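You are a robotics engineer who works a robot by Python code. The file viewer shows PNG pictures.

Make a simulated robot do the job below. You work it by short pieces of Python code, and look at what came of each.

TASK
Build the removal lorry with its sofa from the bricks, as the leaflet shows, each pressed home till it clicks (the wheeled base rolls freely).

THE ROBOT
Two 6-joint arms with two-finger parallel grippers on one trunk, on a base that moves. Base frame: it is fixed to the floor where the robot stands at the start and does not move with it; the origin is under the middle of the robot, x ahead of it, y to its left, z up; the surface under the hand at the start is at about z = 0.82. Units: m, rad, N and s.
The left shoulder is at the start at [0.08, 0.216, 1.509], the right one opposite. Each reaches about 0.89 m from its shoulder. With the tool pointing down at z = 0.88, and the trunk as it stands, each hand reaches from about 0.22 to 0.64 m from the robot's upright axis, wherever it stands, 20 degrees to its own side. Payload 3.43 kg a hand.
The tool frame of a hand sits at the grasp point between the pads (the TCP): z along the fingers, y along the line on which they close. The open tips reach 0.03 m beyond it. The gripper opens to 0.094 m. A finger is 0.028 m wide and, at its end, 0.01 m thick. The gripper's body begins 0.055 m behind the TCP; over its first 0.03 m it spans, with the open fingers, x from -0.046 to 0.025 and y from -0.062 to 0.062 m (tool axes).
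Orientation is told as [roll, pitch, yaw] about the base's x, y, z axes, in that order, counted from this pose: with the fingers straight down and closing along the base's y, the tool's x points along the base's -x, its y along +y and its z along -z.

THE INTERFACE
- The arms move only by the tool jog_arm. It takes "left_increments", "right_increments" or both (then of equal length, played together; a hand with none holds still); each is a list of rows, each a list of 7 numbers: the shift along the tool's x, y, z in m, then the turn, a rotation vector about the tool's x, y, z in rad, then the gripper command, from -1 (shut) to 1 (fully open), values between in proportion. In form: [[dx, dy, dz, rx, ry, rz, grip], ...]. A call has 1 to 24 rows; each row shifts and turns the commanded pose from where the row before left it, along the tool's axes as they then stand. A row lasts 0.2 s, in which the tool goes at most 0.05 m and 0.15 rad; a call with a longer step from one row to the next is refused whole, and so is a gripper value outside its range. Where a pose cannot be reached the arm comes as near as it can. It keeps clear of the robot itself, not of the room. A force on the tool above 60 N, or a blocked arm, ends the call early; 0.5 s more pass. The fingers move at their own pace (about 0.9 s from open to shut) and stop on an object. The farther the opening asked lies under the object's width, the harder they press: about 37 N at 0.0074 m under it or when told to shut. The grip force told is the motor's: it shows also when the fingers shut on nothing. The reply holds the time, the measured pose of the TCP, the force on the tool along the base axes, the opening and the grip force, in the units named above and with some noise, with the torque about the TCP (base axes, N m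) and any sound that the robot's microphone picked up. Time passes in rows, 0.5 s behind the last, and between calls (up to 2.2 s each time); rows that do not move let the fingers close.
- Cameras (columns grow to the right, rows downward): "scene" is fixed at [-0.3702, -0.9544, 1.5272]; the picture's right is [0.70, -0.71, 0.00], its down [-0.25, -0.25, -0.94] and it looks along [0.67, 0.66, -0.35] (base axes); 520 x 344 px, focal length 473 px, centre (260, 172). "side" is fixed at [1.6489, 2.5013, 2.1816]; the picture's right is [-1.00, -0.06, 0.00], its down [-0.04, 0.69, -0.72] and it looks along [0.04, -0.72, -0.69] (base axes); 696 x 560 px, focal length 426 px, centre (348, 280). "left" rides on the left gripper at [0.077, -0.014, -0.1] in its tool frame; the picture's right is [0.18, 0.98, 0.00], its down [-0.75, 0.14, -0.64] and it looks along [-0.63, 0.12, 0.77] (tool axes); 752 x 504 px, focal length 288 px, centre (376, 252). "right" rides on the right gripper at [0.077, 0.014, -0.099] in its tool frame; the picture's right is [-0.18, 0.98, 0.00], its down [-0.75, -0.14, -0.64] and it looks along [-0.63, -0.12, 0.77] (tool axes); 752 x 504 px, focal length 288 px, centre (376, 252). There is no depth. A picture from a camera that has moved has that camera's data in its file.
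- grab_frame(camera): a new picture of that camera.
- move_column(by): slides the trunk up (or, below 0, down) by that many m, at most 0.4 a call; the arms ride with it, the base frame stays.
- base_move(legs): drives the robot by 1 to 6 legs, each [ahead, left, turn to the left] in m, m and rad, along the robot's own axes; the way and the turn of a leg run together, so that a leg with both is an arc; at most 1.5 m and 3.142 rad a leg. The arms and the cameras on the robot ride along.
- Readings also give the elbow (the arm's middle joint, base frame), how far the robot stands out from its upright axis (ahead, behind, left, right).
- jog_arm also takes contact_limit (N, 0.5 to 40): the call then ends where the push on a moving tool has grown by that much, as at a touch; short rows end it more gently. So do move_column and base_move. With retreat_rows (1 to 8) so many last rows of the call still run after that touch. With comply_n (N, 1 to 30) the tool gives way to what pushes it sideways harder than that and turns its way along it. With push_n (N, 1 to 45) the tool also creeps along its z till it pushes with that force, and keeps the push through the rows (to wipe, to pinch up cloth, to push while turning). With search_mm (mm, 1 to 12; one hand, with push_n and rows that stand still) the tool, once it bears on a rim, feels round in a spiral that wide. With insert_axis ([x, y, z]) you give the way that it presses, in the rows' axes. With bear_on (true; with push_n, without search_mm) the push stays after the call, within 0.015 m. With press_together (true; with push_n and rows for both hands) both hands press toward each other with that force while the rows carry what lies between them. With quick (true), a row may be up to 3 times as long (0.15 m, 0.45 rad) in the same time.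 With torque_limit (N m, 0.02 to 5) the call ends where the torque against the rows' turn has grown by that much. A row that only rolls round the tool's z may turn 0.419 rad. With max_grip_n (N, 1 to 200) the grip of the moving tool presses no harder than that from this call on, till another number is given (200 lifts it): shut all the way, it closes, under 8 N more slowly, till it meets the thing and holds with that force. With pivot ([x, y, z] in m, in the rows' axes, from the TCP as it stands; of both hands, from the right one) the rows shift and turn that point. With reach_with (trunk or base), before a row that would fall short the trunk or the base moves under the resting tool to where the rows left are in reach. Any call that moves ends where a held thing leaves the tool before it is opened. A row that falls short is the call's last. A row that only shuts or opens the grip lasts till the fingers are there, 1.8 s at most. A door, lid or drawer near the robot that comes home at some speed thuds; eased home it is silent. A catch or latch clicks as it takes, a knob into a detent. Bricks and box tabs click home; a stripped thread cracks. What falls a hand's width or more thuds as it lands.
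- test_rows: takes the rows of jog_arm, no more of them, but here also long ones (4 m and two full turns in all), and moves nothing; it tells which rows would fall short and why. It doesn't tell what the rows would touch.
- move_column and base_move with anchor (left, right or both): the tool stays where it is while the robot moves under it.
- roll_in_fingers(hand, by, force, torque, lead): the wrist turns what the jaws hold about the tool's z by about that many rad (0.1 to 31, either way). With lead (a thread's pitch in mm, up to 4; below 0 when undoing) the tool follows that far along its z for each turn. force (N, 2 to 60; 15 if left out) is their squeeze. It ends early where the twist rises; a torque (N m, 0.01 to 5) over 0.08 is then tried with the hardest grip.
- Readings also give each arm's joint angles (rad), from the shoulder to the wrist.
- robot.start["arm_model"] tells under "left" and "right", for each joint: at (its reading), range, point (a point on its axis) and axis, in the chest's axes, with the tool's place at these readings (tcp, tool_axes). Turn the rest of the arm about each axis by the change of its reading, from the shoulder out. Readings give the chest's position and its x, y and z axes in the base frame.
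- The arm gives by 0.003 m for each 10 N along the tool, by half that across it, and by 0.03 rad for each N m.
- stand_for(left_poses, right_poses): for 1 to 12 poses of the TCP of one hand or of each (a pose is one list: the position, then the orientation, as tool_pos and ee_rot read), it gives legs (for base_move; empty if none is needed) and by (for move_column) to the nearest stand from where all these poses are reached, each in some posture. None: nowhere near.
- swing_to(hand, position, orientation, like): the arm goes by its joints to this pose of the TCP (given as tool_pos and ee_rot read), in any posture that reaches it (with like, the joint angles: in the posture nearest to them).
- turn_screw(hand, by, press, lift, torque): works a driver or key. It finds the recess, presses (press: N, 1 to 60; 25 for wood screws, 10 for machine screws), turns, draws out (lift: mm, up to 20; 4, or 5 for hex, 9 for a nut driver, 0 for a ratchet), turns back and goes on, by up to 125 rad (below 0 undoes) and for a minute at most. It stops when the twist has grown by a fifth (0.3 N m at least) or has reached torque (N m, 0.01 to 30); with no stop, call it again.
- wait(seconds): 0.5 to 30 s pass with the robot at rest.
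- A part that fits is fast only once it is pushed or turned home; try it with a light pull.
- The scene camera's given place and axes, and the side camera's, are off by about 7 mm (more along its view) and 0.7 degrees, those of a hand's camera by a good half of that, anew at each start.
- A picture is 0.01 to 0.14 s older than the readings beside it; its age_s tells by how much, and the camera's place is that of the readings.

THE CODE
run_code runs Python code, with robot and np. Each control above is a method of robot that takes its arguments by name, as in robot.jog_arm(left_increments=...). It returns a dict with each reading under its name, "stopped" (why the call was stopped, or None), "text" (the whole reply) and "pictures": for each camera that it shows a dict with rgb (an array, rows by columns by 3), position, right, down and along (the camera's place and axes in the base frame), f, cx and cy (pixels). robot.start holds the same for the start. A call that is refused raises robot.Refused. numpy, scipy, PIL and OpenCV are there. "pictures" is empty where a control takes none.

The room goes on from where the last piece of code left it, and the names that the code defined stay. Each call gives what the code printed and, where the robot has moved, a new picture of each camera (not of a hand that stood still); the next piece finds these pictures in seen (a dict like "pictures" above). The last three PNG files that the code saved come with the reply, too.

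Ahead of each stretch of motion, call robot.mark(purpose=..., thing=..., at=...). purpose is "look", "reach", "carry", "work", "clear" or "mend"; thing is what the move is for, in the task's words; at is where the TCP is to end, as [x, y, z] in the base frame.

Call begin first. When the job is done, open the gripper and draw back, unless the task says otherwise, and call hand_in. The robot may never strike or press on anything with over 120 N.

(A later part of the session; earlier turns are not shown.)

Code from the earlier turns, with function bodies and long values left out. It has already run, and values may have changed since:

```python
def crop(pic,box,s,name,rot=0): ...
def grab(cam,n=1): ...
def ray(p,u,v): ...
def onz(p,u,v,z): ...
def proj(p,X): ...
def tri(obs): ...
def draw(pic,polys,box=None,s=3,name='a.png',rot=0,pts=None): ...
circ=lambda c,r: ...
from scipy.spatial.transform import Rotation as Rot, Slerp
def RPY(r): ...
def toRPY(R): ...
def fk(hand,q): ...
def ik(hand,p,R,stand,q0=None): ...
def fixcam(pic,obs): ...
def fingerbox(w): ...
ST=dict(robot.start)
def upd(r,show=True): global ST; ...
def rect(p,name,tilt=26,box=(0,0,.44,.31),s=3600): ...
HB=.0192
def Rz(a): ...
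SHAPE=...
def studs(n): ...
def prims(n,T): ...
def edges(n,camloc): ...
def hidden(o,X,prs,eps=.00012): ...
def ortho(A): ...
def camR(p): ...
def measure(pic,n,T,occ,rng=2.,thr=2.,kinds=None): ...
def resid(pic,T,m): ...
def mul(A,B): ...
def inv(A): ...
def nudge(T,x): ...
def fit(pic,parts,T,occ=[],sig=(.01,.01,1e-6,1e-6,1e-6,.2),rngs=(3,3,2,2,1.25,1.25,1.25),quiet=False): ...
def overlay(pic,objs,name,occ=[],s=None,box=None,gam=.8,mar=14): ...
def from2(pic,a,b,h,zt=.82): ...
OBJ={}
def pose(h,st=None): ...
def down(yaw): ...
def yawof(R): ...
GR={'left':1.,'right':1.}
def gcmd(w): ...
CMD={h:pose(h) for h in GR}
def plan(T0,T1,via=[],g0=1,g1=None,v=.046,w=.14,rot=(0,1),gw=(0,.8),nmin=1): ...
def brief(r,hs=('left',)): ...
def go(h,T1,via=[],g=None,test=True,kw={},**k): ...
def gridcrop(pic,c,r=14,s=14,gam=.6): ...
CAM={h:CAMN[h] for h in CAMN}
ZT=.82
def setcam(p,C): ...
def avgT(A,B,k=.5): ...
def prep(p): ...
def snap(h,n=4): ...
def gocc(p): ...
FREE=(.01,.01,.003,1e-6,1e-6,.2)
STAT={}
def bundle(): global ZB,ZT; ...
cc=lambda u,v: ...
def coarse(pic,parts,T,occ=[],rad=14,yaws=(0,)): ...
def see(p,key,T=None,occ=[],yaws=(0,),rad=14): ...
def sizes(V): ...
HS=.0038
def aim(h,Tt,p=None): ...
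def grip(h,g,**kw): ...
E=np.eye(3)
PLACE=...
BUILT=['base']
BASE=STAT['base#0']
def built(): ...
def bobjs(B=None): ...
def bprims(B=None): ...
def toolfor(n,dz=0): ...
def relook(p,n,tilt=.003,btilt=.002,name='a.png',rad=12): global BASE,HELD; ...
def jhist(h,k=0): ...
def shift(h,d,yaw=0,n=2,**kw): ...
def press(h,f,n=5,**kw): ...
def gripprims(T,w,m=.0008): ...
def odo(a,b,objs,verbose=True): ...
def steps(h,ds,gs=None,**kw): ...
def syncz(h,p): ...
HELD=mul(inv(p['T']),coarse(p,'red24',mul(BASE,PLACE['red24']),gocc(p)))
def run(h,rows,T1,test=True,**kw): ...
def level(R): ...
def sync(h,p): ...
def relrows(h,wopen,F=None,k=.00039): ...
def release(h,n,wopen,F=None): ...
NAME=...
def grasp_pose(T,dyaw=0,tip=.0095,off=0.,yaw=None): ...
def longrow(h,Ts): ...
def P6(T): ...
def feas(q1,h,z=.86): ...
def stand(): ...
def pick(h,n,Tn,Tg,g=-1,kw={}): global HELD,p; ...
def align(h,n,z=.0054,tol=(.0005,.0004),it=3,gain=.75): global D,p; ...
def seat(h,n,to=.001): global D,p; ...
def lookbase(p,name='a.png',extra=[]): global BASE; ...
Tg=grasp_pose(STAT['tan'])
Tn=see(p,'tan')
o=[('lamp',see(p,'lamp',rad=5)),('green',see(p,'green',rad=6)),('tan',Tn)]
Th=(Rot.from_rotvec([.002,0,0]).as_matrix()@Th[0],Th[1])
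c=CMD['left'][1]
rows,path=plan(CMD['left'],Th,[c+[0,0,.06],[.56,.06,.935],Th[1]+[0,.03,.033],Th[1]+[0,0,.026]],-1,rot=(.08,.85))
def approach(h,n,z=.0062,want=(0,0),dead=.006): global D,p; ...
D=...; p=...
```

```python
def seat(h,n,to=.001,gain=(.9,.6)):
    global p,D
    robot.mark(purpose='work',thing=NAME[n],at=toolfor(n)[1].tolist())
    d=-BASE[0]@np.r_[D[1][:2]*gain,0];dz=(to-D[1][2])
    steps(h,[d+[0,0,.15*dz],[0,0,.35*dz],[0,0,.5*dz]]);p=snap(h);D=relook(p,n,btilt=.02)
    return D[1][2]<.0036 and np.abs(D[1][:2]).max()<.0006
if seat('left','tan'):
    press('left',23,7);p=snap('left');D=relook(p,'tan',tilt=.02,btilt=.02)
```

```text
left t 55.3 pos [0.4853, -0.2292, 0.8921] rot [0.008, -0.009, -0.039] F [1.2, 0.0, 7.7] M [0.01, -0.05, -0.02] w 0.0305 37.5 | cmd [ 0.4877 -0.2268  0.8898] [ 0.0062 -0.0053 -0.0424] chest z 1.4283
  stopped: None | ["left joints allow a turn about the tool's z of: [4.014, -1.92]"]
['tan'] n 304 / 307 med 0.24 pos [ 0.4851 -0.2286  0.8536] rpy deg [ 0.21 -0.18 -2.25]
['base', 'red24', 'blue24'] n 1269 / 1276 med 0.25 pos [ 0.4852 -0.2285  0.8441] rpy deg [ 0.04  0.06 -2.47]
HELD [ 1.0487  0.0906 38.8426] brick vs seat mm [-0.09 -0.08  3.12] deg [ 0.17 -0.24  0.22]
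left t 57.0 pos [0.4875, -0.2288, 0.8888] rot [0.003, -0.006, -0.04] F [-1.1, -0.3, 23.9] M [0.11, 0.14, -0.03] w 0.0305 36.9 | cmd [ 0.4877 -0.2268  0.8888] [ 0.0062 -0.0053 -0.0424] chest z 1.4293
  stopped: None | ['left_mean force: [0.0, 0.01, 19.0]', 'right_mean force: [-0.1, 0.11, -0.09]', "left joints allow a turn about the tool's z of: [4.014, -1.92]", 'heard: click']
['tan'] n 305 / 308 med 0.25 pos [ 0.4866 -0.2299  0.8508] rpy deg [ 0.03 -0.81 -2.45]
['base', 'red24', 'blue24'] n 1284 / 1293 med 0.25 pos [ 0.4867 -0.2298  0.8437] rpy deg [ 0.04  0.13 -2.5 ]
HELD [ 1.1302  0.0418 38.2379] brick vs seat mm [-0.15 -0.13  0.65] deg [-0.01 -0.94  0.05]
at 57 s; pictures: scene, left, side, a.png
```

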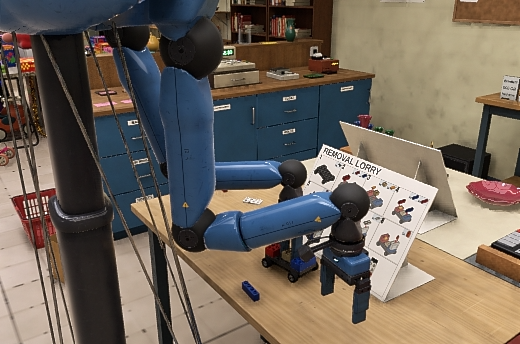

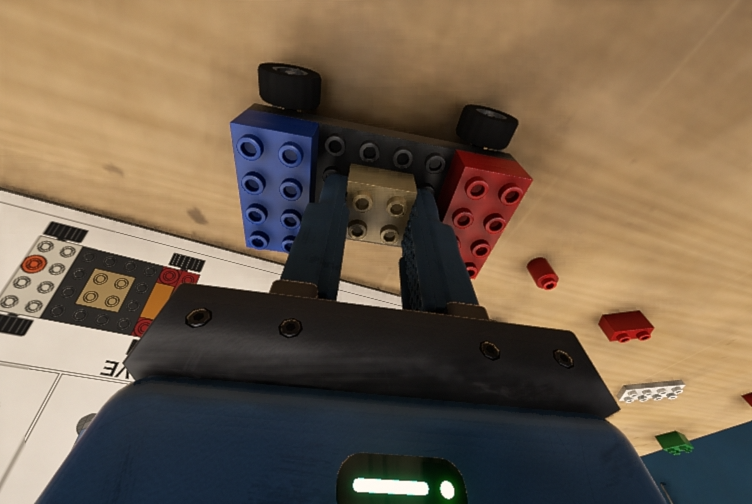

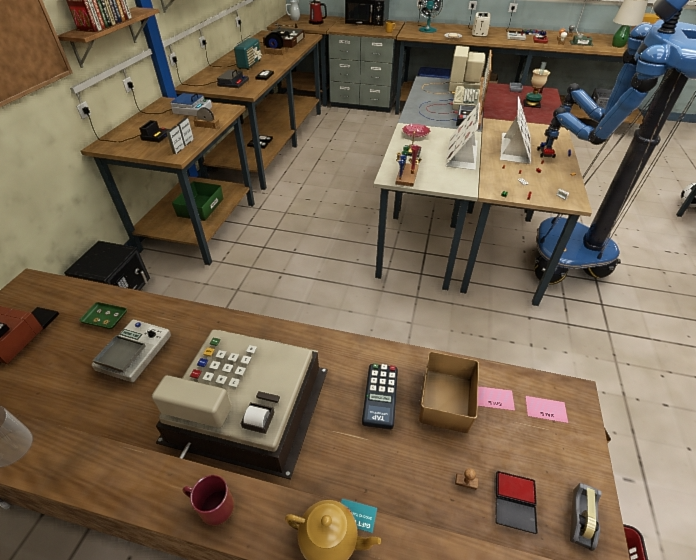

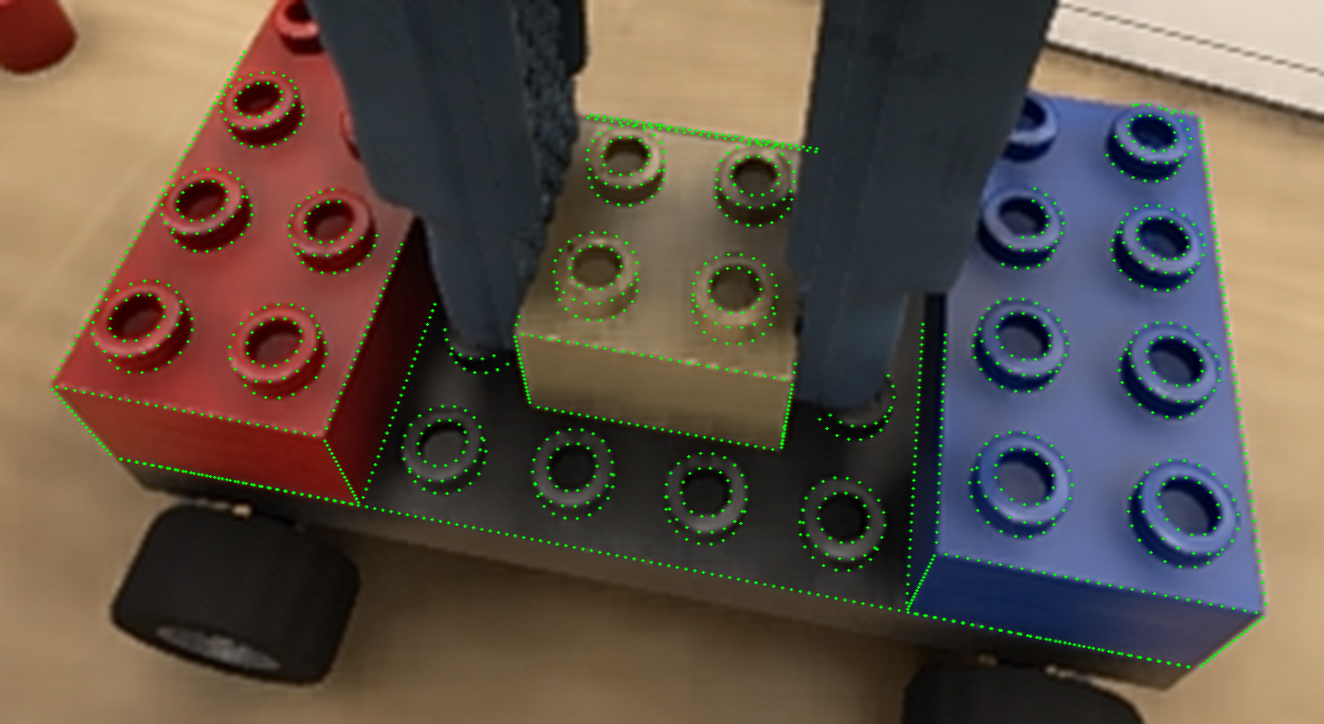

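```python
def kfor(h):
    S=stand();sh=np.array(S[:2])+Rz(S[2])[:2,:2]@[.0796,.2157 if h=='left' else -.2157];return .00043*(np.linalg.norm(pose(h)[1][:2]-sh)/.39)**.9
def release(h,n,wopen,F=None):
    rows,Tu=relrows(h,wopen,F,kfor(h));robot.mark(purpose='clear',thing=NAME[n],at=(Tu[1]+[0,0,.03]).tolist())
    return run(h,rows,Tu,False)
def check(p,n,name='b.png',tilt=.004):
    global HELD
    lookbase(p,None,prims(n,mul(BASE,PLACE[n])));HELD=mul(inv(p['T']),mul(BASE,PLACE[n]));return relook(p,n,tilt=tilt,name=name,rad=2)
release('left','tan',.038)
p=snap('left');sync('left',p);D=check(p,'tan')
assert abs(D[1][2])<.0005
BUILT.append('tan')
Tg=grasp_pose(STAT['tile'],np.pi,tip=.0047);Th=(Tg[0],Tg[1]+[0,0,.018])
robot.mark(purpose='reach',thing=NAME['tile'],at=Tg[1].tolist())
c=CMD['left'][1];rows,path=plan(CMD['left'],Th,[c+[0,0,.025],c+[0,0,.04],c+[-.01,.06,.04],Th[1]+[0,0,.04]],GR['left'],rot=(.15,.95));print(np.array([q[1] for q in path]))
run('left',rows,Th)
p=snap('left');sync('left',p);Tn=see(p,'tile',(STAT['tile'][0],np.r_[STAT['tile'][1][:2],.8179]));overlay(p,[('tile',Tn)],'a.png',gocc(p),mar=50)
```

```text
left t 58.1 pos [0.487, -0.2277, 0.8907] rot [0.003, -0.006, -0.04] F [-0.3, -0.8, 0.0] M [0.0, -0.02, -0.03] w 0.0383 0.1 | cmd [ 0.4875 -0.2288  0.8888] [ 0.      0.     -0.0424] chest z 1.4276
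  stopped: None | ["left joints allow a turn about the tool's z of: [4.014, -1.92]"]
['base', 'red24', 'blue24'] n 1240 / 1247 med 0.25 pos [ 0.4859 -0.2273  0.8441] rpy deg [ 0.02  0.07 -2.47]
['tan'] n 368 / 371 med 0.24 pos [ 0.4859 -0.2273  0.8505] rpy deg [-0.07 -0.02 -2.28]
['base', 'red24', 'blue24'] n 1229 / 1235 med 0.25 pos [ 0.4859 -0.2273  0.8441] rpy deg [ 0.01  0.07 -2.47]
HELD [ 1.1405  0.3195 40.7905] brick vs seat mm [-0.01 -0.02 -0.01] deg [-0.09 -0.09  0.19]
[[ 0.4868 -0.2278  0.9096]
 [ 0.4839 -0.2104  0.9309]
 [ 0.4743 -0.171   0.9302]
 [ 0.4598 -0.1332  0.9272]
 [ 0.4438 -0.096   0.9236]
 [ 0.4272 -0.0592  0.9196]
 [ 0.4105 -0.0227  0.9131]
 [ 0.3947  0.012   0.8997]
 [ 0.3868  0.0292  0.8818]
 [ 0.3857  0.0316  0.87  ]]
left t 60.6 pos [0.3847, 0.0294, 0.8684] rot [0.001, -0.003, 0.504] F [0.9, -0.1, 0.2] M [-0.02, 0.01, 0.0] w 0.0383 0.1 | cmd [0.3857 0.0316 0.87  ] [0.    0.    0.507] chest z 1.4276
  stopped: None | ["left joints allow a turn about the tool's z of: [4.363, -1.396]"]
['tile'] n 138 / 138 med 0.24 pos [0.3876 0.0359 0.8167] rpy deg [  -0.      0.   -150.67]
at 61 s; pictures: scene, left, side, b.png, a.png
```

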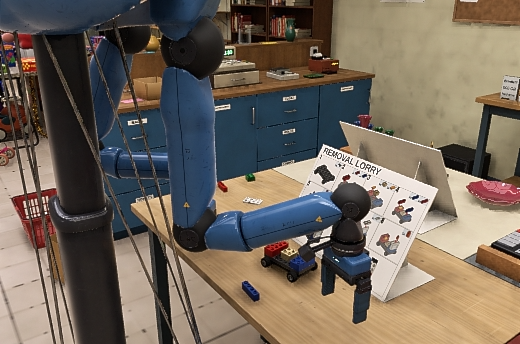

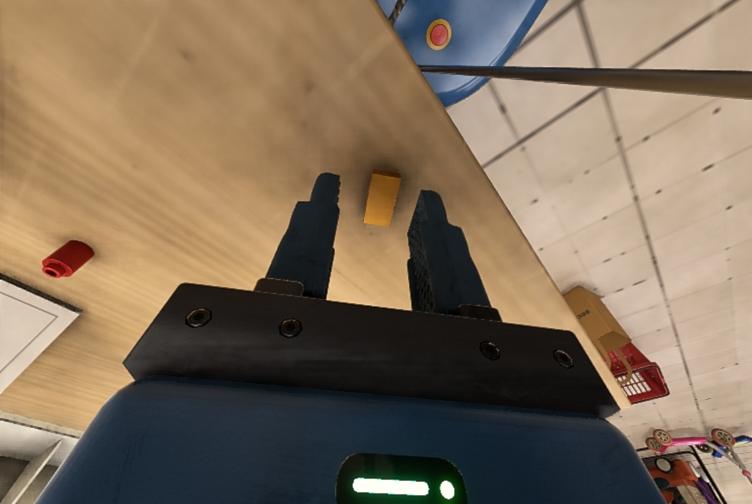

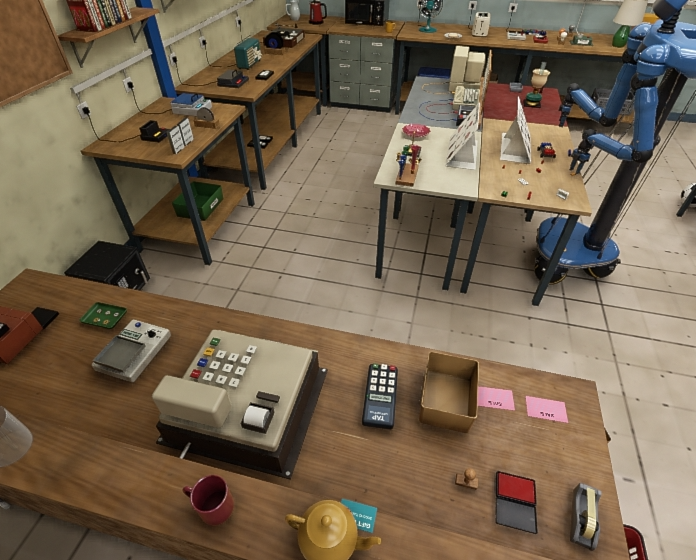

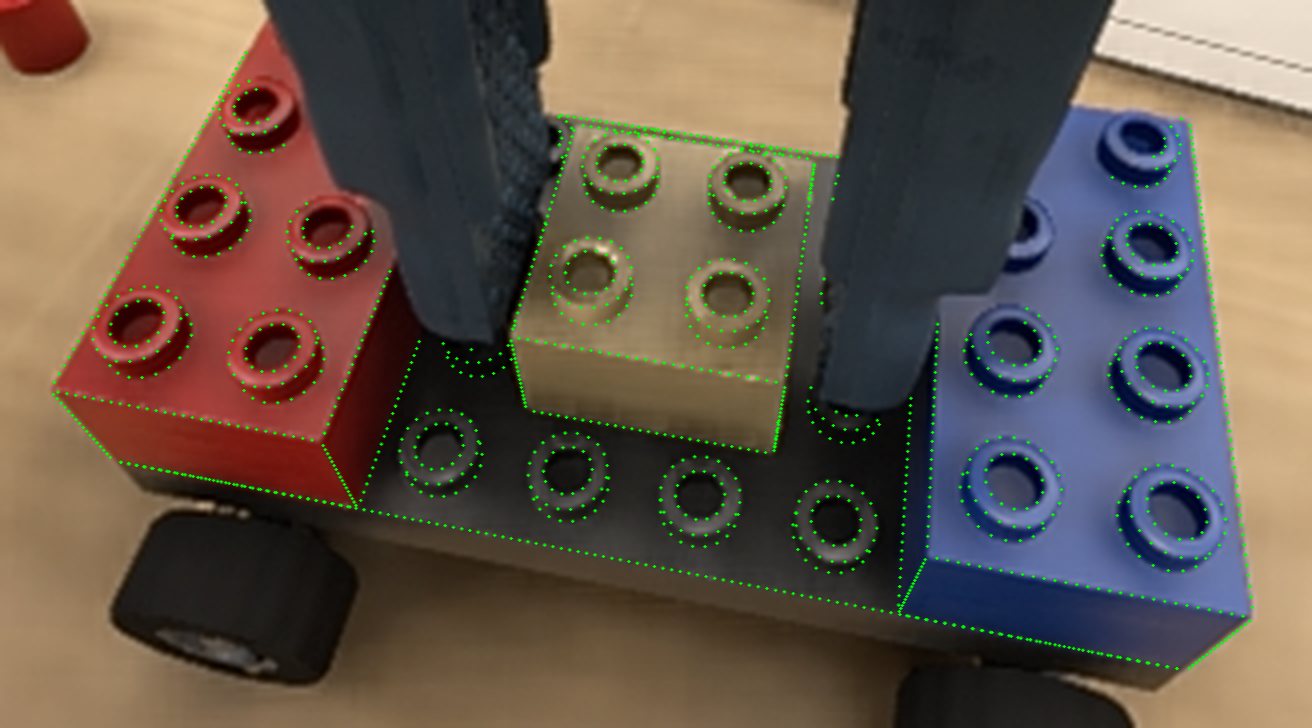

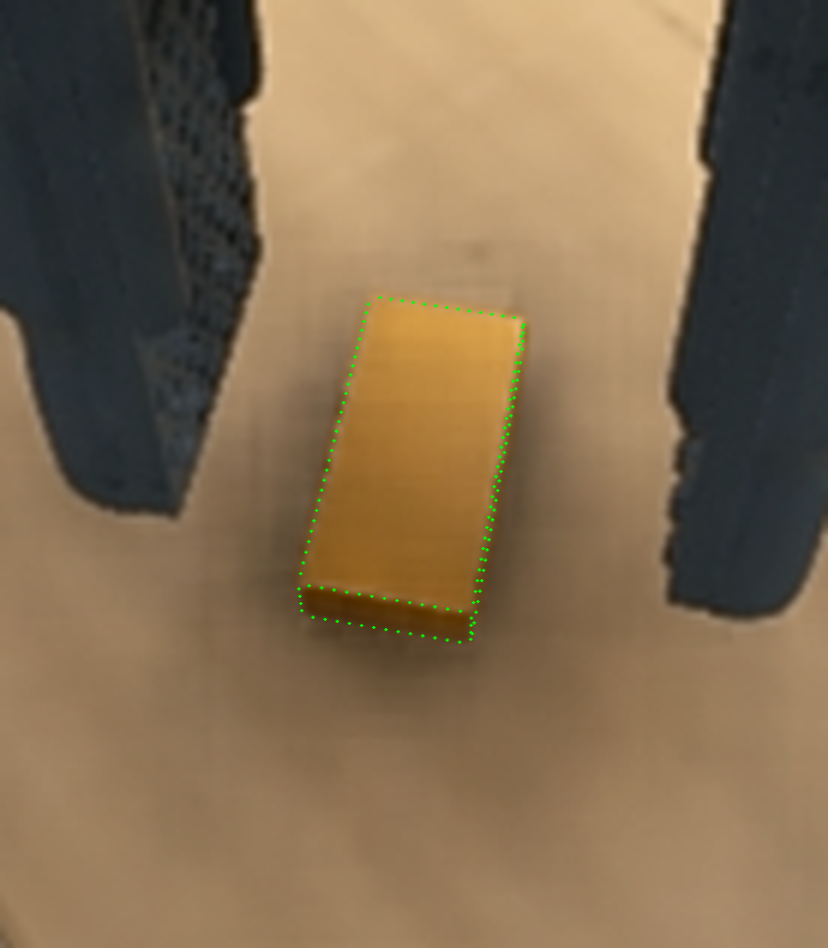

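```python
ZV=.8179
def flatfit(p,n,T,rad=4):
    T=(T[0],np.r_[T[1][:2],ZV]);return fit(p,n,coarse(p,n,T,gocc(p),rad),gocc(p),rngs=(2,2,1.25,1.25,1.25))[0]
Tn=flatfit(p,'tile',Tn);Tg=grasp_pose(Tn,np.pi,tip=.0045)
robot.mark(purpose='reach',thing=NAME['tile'],at=Tg[1].tolist())
T=aim('left',Tg);T=(level(T[0]),T[1]);rows,_=plan(CMD['left'],T,[np.r_[T[1][:2],CMD['left'][1][2]-.003]],GR['left'],gcmd(.028),v=.015);run('left',rows,T)
p=snap('left');Tn=flatfit(p,'tile',Tn);L=mul(inv(p['T']),Tn);print(p['Ta'][1],p['Tb'][1],L[1]*1000);fit(p,'tile',Tn,gocc(p),FREE);see(p,'r1a')
```

```text
['tile'] n 138 / 138 med 0.25 pos [0.3871 0.0355 0.8179] rpy deg [  -0.     -0.   -150.55]
left t 61.6 pos [0.3874, 0.0364, 0.8518] rot [0.001, -0.002, 0.513] F [0.2, -0.3, -0.1] M [-0.01, 0.0, -0.02] w 0.028 0.0 | cmd [0.3871 0.0355 0.8518] [0.     0.     0.5168] chest z 1.4276
  stopped: None | ["left joints allow a turn about the tool's z of: [4.363, -1.396]"]
['tile'] n 138 / 138 med 0.28 pos [0.3869 0.0358 0.8179] rpy deg [  -0.      0.   -150.48]
[0.3874 0.0364 0.8518] [0.3877 0.0364 0.853 ] [ 0.9703 -0.196  34.5029]
['tile'] n 138 / 138 med 0.25 pos [0.3873 0.0362 0.8168] rpy deg [  -0.      0.   -150.65]
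['r1a'] n 123 / 124 med 0.09 pos [ 0.546  -0.0939  0.8171] rpy deg [0.   0.   8.45]
at 62 s; pictures: scene, left, side
```

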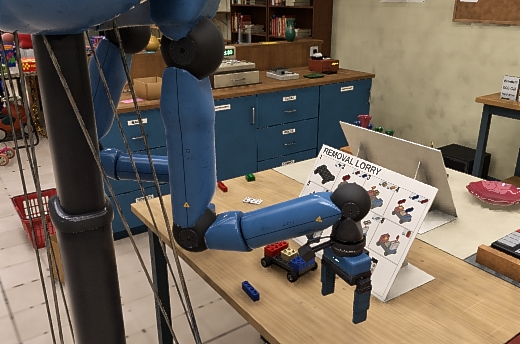

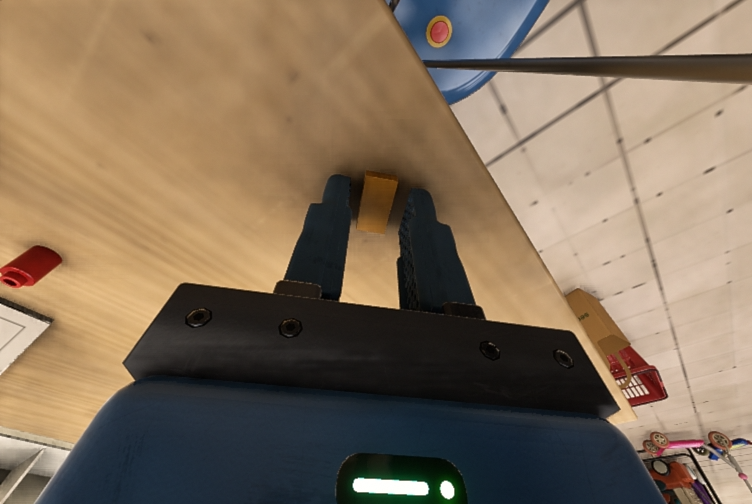

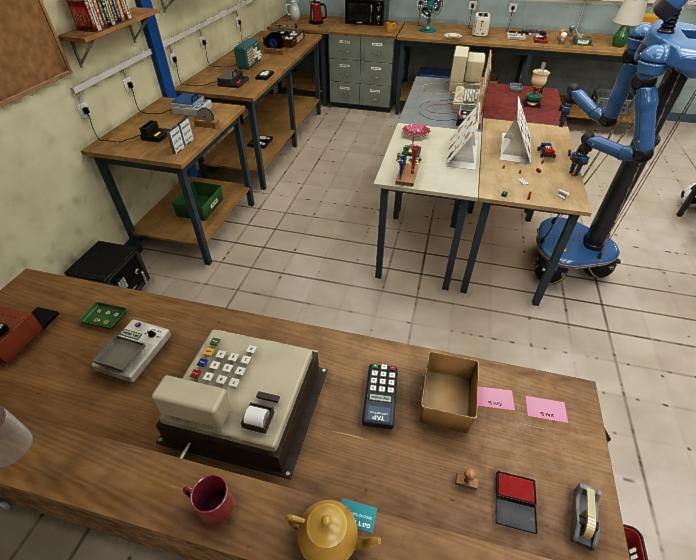

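```python
steps('left',[[0,0,-.001],[0,0,0]],[GR['left'],-1],max_grip_n=25)
p=snap('left');sync('left',p);Tn=flatfit(p,'tile',Tn);Tn=(Rz(np.pi)@Tn[0],Tn[1]);HELD=mul(inv(p['T']),Tn);print(p['Ta'][1],p['Tb'][1],HELD[1]*1000)
overlay(p,[('tile',Tn)],'b.png',gocc(p),mar=30,gam=.6)
assert ST['left_grip_width']>.012
HZ=.002
def relook(p,n,tilt=.003,btilt=.002,name='a.png',rad=12):
    global BASE,HELD
    Tn=mul(p['T'],HELD);g=gocc(p)
    if HZ<.001: tilt=1e-6
    Tn,_=fit(p,n,coarse(p,n,Tn,g+bprims(),2),g+bprims(),(.002,.002,HZ,tilt,tilt,1e-6 if SHAPE[n][3]=='r' else .02),(2,2,1.25,1.25,1.25));HELD=mul(inv(p['T']),Tn)
    oc=g+prims(n,Tn)
    BASE,M=fit(p,built(),coarse(p,built(),(Rz(yawof(BASE[0])),BASE[1]),oc,rad),oc,(.005,.005,.002,btilt,btilt,.05),(3,2,2,1.25,1.25,1.25))
    D=mul(inv(mul(BASE,PLACE[n])),Tn)
    print('HELD',HELD[1]*1000,'brick vs seat mm',(D[1]*1000).round(2),'deg',np.degrees(Rot.from_matrix(D[0]).as_rotvec()).round(2))
    overlay(p,bobjs()+[(n,Tn)],name,g);return D
HZ=1e-6
Th=toolfor('tile',.014)
robot.mark(purpose='carry',thing=NAME['tile'],at=toolfor('tile')[1].tolist())
c=CMD['left'][1];rows,path=plan(CMD['left'],Th,[c+[0,0,.07],Th[1]+[0,0,.028]],-1,rot=(.08,.85));print(np.array([q[1] for q in path]))
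run('left',rows,Th)
p=snap('left');sync('left',p);D=relook(p,'tile')
```

```text
left t 62.9 pos [0.3882, 0.0363, 0.8528] rot [0.0, -0.002, 0.521] F [0.8, -0.9, 0.1] M [-0.01, -0.01, 0.02] w 0.0152 17.9 | cmd [0.3871 0.0355 0.8508] [0.     0.     0.5168] chest z 1.4276
  stopped: None | ["left joints allow a turn about the tool's z of: [4.363, -1.396]"]
['tile'] n 48 / 50 med 0.26 pos [0.3873 0.0363 0.8179] rpy deg [  -0.      0.   -150.53]
[0.3882 0.0363 0.8528] [0.3877 0.0363 0.8516] [ 0.64    0.2828 34.3197]
[[ 0.3889  0.0342  0.8703]
 [ 0.3961  0.0181  0.8993]
 [ 0.4103 -0.0136  0.9198]
 [ 0.4263 -0.0492  0.9302]
 [ 0.4427 -0.0859  0.9352]
 [ 0.4592 -0.1228  0.9376]
 [ 0.4758 -0.1597  0.9361]
 [ 0.486  -0.1825  0.9283]
 [ 0.4883 -0.1876  0.9181]]
left t 65.2 pos [0.4897, -0.1847, 0.9153] rot [-0.001, -0.005, -0.031] F [0.5, -0.7, 1.2] M [0.02, 0.0, 0.03] w 0.0147 21.9 | cmd [ 0.4883 -0.1876  0.9181] [ 0.0006 -0.0013 -0.0367] chest z 1.4276
  stopped: None | ["left joints allow a turn about the tool's z of: [4.014, -1.92]"]
['tile'] n 48 / 49 med 0.27 pos [ 0.4884 -0.1853  0.881 ] rpy deg [-0.03 -0.2  -2.2 ]
['base', 'red24', 'blue24', 'tan'] n 1916 / 1928 med 0.25 pos [ 0.4868 -0.2272  0.8427] rpy deg [ 0.07  0.01 -2.38]
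HELD [ 0.7798  0.0753 34.3189] brick vs seat mm [-0.17  2.   12.57] deg [-0.1  -0.21  0.17]
at 65 s; pictures: scene, left, side, b.png, a.png
```

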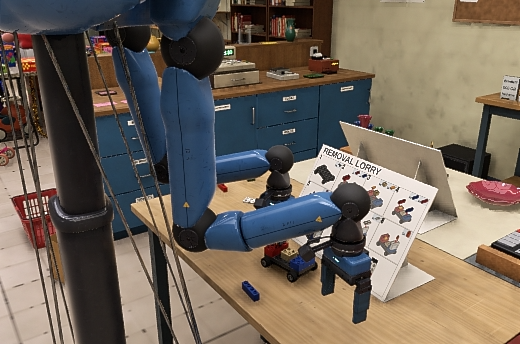

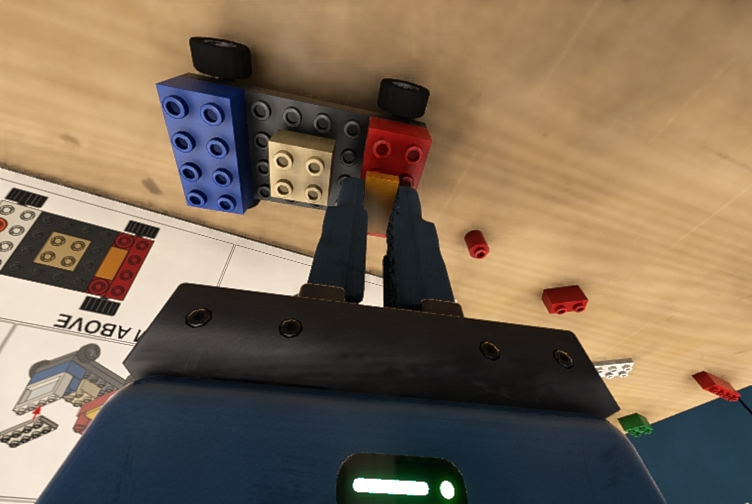

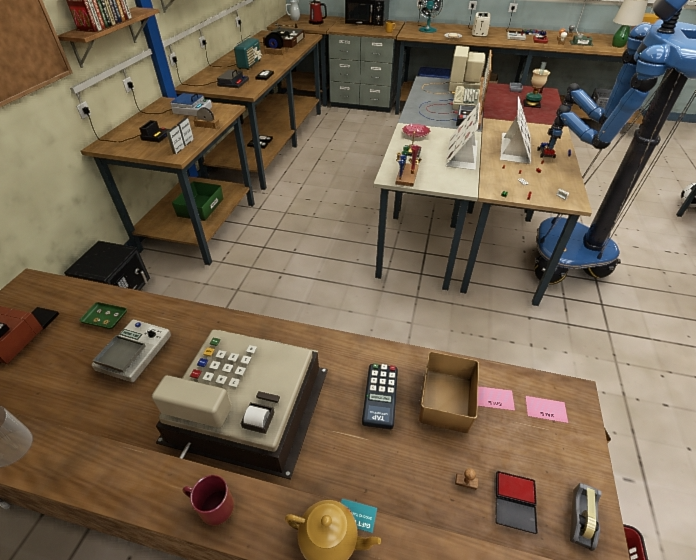

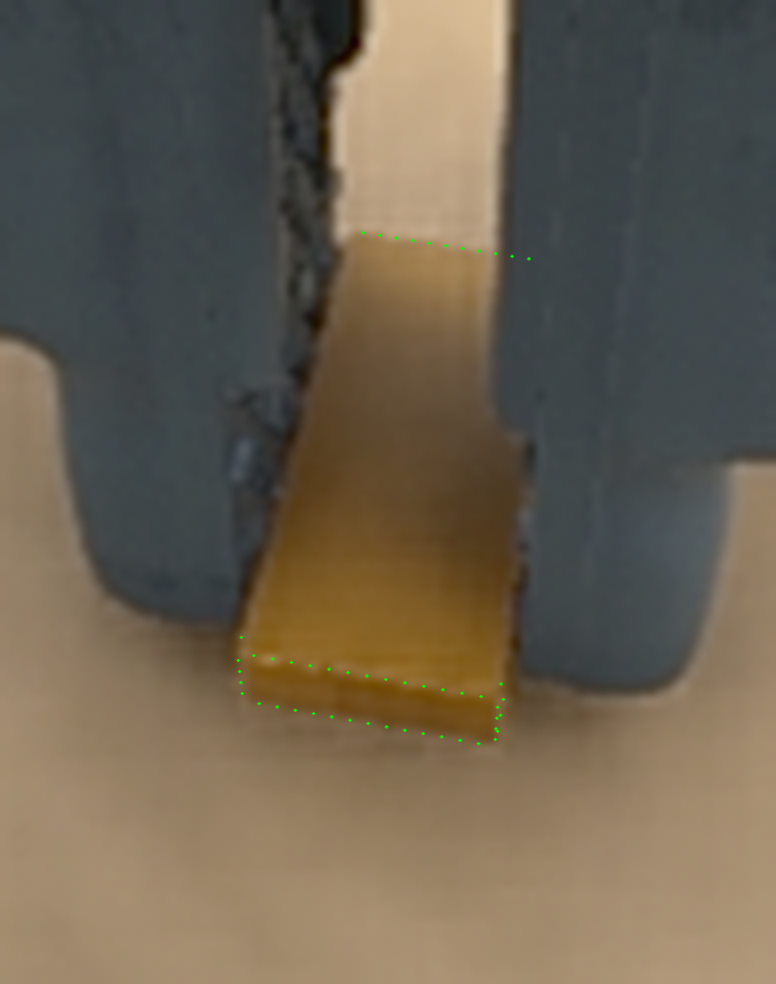

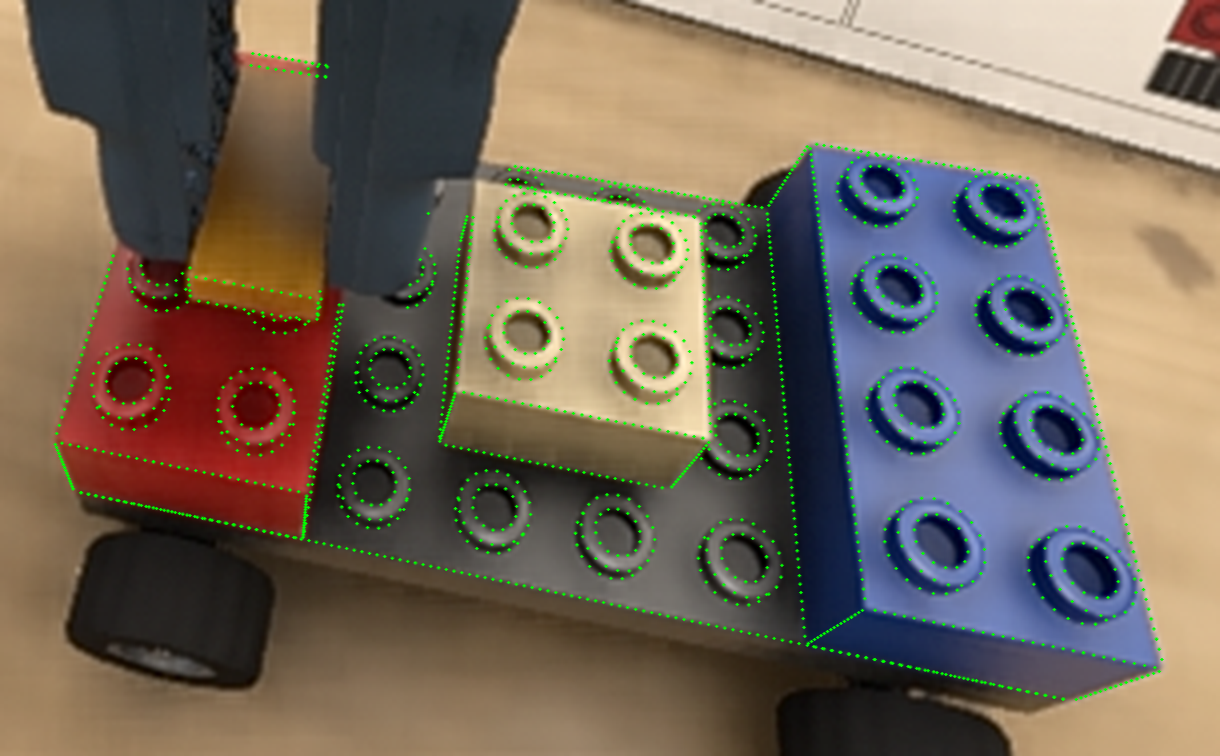

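```python
approach('left','tile')
ok=align('left','tile',tol=(.0008,.0004)) and seat('left','tile');print(ok)
```

```text
left t 66.0 pos [0.4887, -0.1886, 0.9106] rot [0.0, -0.005, -0.031] F [-1.2, 0.0, -0.1] M [-0.03, -0.02, -0.01] w 0.0147 22.1 | cmd [ 0.4891 -0.1874  0.9089] [ 0.0006 -0.0013 -0.0367] chest z 1.4276
  stopped: None | ["left joints allow a turn about the tool's z of: [4.014, -1.92]"]
['tile'] n 48 / 49 med 0.25 pos [ 0.4881 -0.1892  0.8763] rpy deg [-0.04 -0.18 -2.09]
['base', 'red24', 'blue24', 'tan'] n 1858 / 1882 med 0.25 pos [ 0.486  -0.2277  0.8436] rpy deg [ 0.04  0.01 -2.4 ]
HELD [ 0.6742  0.0481 34.3195] brick vs seat mm [ 0.46 -1.4   7.06] deg [-0.07 -0.2   0.31]
left t 66.5 pos [0.4891, -0.1869, 0.9093] rot [0.0, -0.005, -0.031] F [-0.4, 0.4, 1.0] M [0.01, 0.02, -0.04] w 0.0147 22.2 | cmd [ 0.4888 -0.1863  0.9077] [ 0.0006 -0.0013 -0.0367] chest z 1.4276
  stopped: None | ["left joints allow a turn about the tool's z of: [4.014, -1.92]"]
['tile'] n 48 / 49 med 0.24 pos [ 0.488  -0.1874  0.8751] rpy deg [-0.06 -0.17 -1.93]
['base', 'red24', 'blue24', 'tan'] n 1857 / 1889 med 0.25 pos [ 0.4858 -0.2274  0.8437] rpy deg [ 0.02  0.03 -2.37]
HELD [ 0.682   0.1493 34.3194] brick vs seat mm [0.53 0.15 5.81] deg [-0.08 -0.2   0.44]
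left t 67.3 pos [0.4872, -0.1888, 0.9065] rot [0.0, -0.005, -0.031] F [0.5, 0.1, 3.4] M [0.0, 0.02, 0.01] w 0.0147 21.9 | cmd [ 0.4883 -0.1864  0.9029] [ 0.0006 -0.0013 -0.0367] chest z 1.4277
  stopped: None | ["left joints allow a turn about the tool's z of: [4.014, -1.92]"]
['tile'] n 48 / 49 med 0.26 pos [ 0.4867 -0.1882  0.8729] rpy deg [-0.   -0.18 -1.8 ]
['base', 'red24', 'blue24', 'tan'] n 1840 / 1860 med 0.25 pos [ 0.4859 -0.2272  0.8438] rpy deg [ 0.13  0.04 -2.36]
HELD [ 0.6965  0.1249 34.3193] brick vs seat mm [-0.8  -0.88  3.38] deg [-0.13 -0.21  0.57]
False
at 67 s; pictures: scene, left, side, a.png
```

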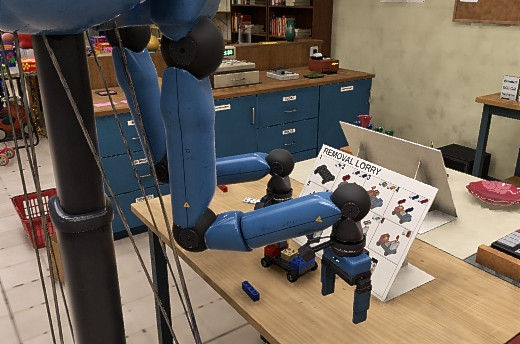

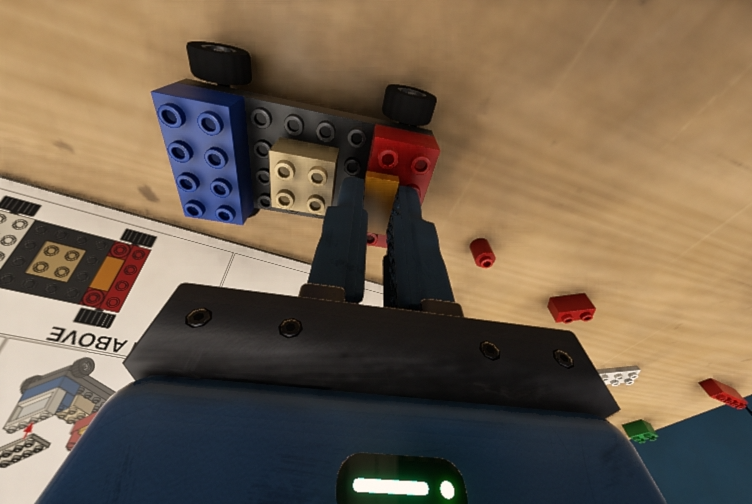

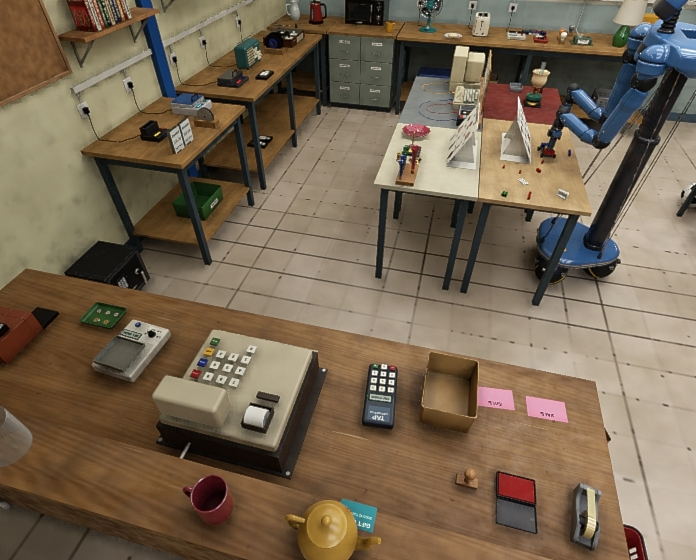

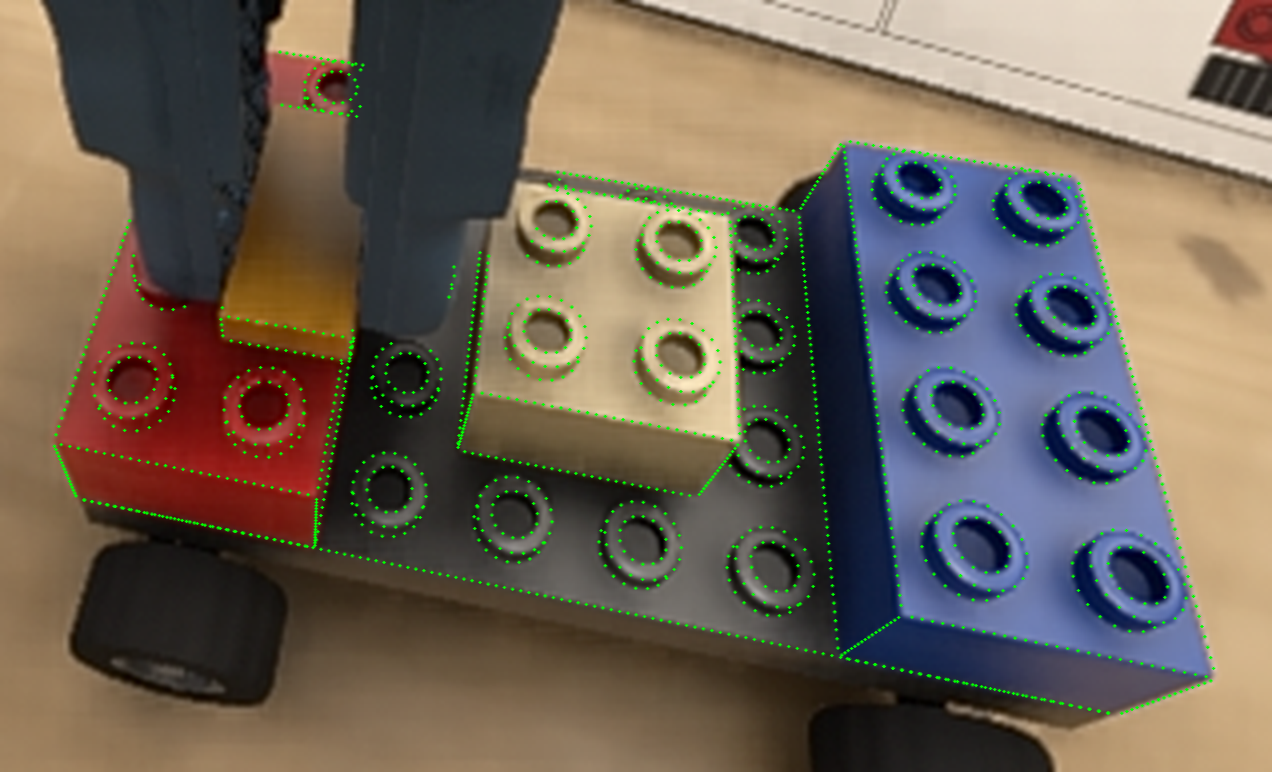

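```python
steps('left',[[.0007,.0005,0],[.0007,.0004,0],[0,0,0]])
p=snap('left');D=relook(p,'tile',btilt=.02)
```

```text
left t 68.0 pos [0.4891, -0.187, 0.9065] rot [-0.002, -0.002, -0.032] F [-2.5, 0.7, 6.3] M [0.01, 0.1, 0.0] w 0.0147 21.8 | cmd [ 0.4897 -0.1855  0.9029] [ 0.0006 -0.0013 -0.0367] chest z 1.429
  stopped: None | ["left joints allow a turn about the tool's z of: [4.014, -1.92]"]
['tile'] n 48 / 49 med 0.24 pos [ 0.4877 -0.1874  0.8721] rpy deg [-0.1   0.02 -1.71]
['base', 'red24', 'blue24', 'tan'] n 1843 / 1861 med 0.25 pos [ 0.4863 -0.2265  0.8431] rpy deg [ 0.05  0.07 -2.38]
HELD [ 0.6993  0.1692 34.3192] brick vs seat mm [-0.26 -0.82  3.36] deg [-0.15 -0.05  0.67]
at 68 s; pictures: scene, side, a.png
```

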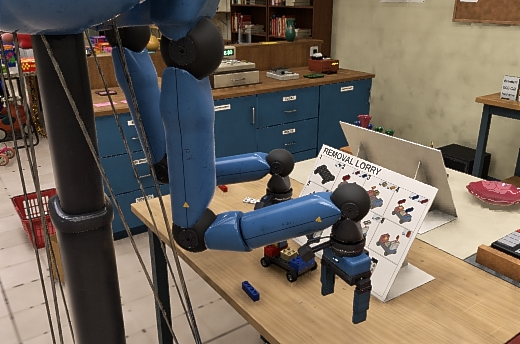

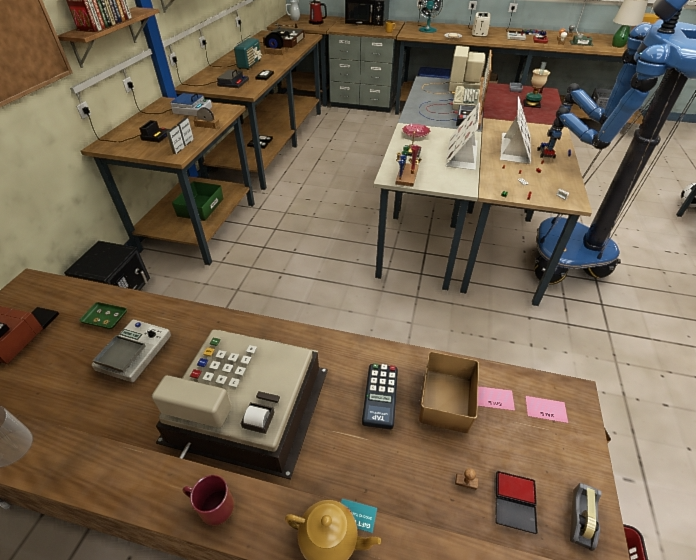

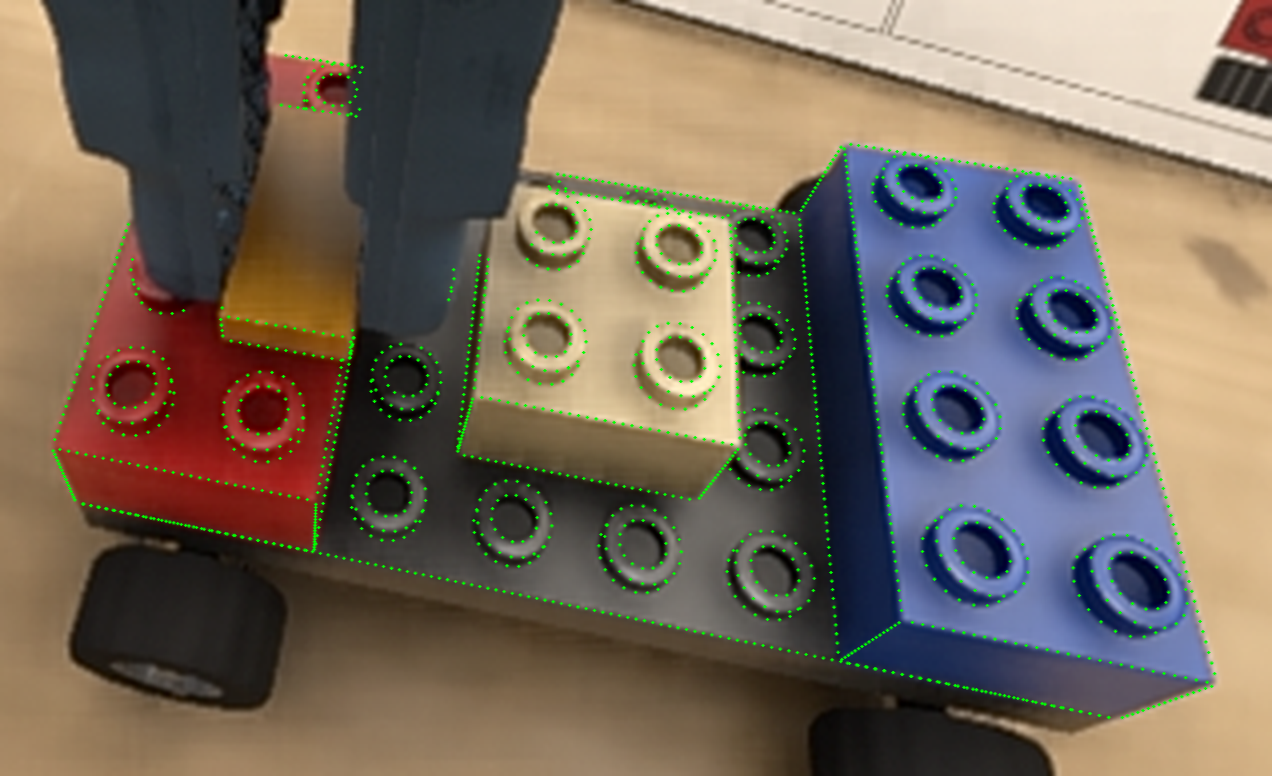

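```python
def heldz(h,z):
    global HELD
    c=CAM[h][1];HELD=(HELD[0],c+(HELD[1]-c)*(z-c[2])/(HELD[1][2]-c[2]))
heldz('left',.0335)
robot.mark(purpose='mend',thing=NAME['tile'],at=toolfor('tile')[1].tolist())
steps('left',[[0,0,.0036],[0,.0003,0],[0,0,0]])
p=snap('left');D=relook(p,'tile')
```

```text
left t 68.7 pos [0.4885, -0.1874, 0.9084] rot [0.001, -0.005, -0.031] F [0.1, -0.8, 0.4] M [-0.02, -0.01, -0.02] w 0.0147 21.9 | cmd [ 0.4897 -0.1852  0.9065] [ 0.0006 -0.0013 -0.0367] chest z 1.4285
  stopped: None | ["left joints allow a turn about the tool's z of: [4.014, -1.92]"]
['tile'] n 50 / 51 med 0.25 pos [ 0.4875 -0.1866  0.8751] rpy deg [ 0.03 -0.2  -1.54]
['base', 'red24', 'blue24', 'tan'] n 1857 / 1878 med 0.25 pos [ 0.4854 -0.2261  0.8435] rpy deg [ 0.06  0.01 -2.5 ]
HELD [ 1.0907  0.1305 33.5005] brick vs seat mm [ 0.35 -0.45  5.95] deg [-0.02 -0.21  0.96]
at 69 s; pictures: scene, side, a.png
```

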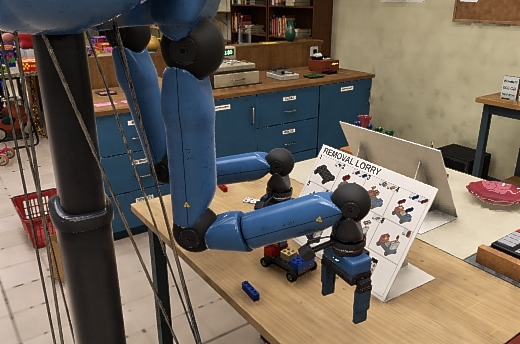

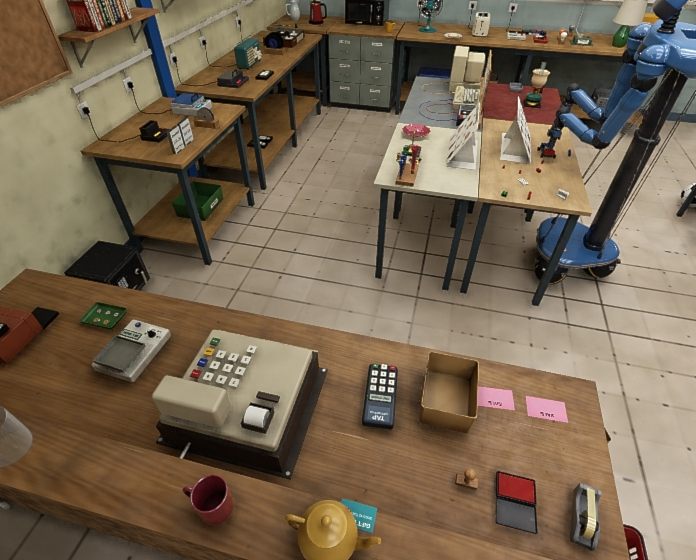

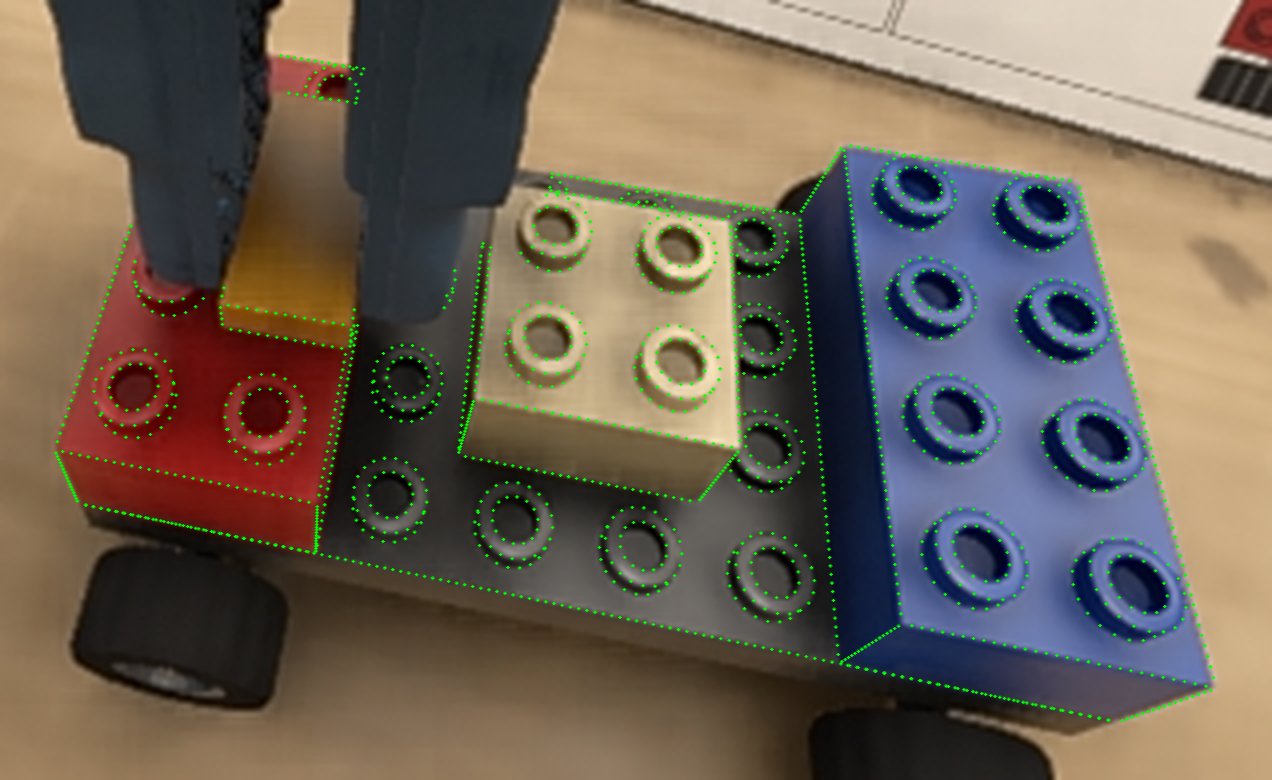

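```python
steps('left',[[-.0001,.0006,-.0008],[0,0,0]])
p=snap('left');D=relook(p,'tile')
if abs(D[1][0])<.0006 and -.0002<D[1][1]<.0005:
    print(seat('left','tile',to=.0018,gain=(.3,.2)))
```

```text
left t 69.2 pos [0.4899, -0.1864, 0.9088] rot [0.001, -0.005, -0.031] F [-0.1, -0.1, -0.6] M [0.0, 0.0, 0.0] w 0.0147 22.3 | cmd [ 0.4896 -0.1846  0.9057] [ 0.0006 -0.0013 -0.0367] chest z 1.4286
  stopped: None | ["left joints allow a turn about the tool's z of: [4.014, -1.92]"]
['tile'] n 48 / 50 med 0.25 pos [ 0.4889 -0.186   0.8747] rpy deg [-0.02 -0.16 -1.32]
['base', 'red24', 'blue24', 'tan'] n 1873 / 1896 med 0.25 pos [ 0.4861 -0.2261  0.8433] rpy deg [ 0.03  0.02 -2.42]
HELD [ 1.1055  0.2211 33.5004] brick vs seat mm [1.09 0.22 5.77] deg [-0.05 -0.17  1.09]
at 69 s; pictures: scene, side, a.png
```

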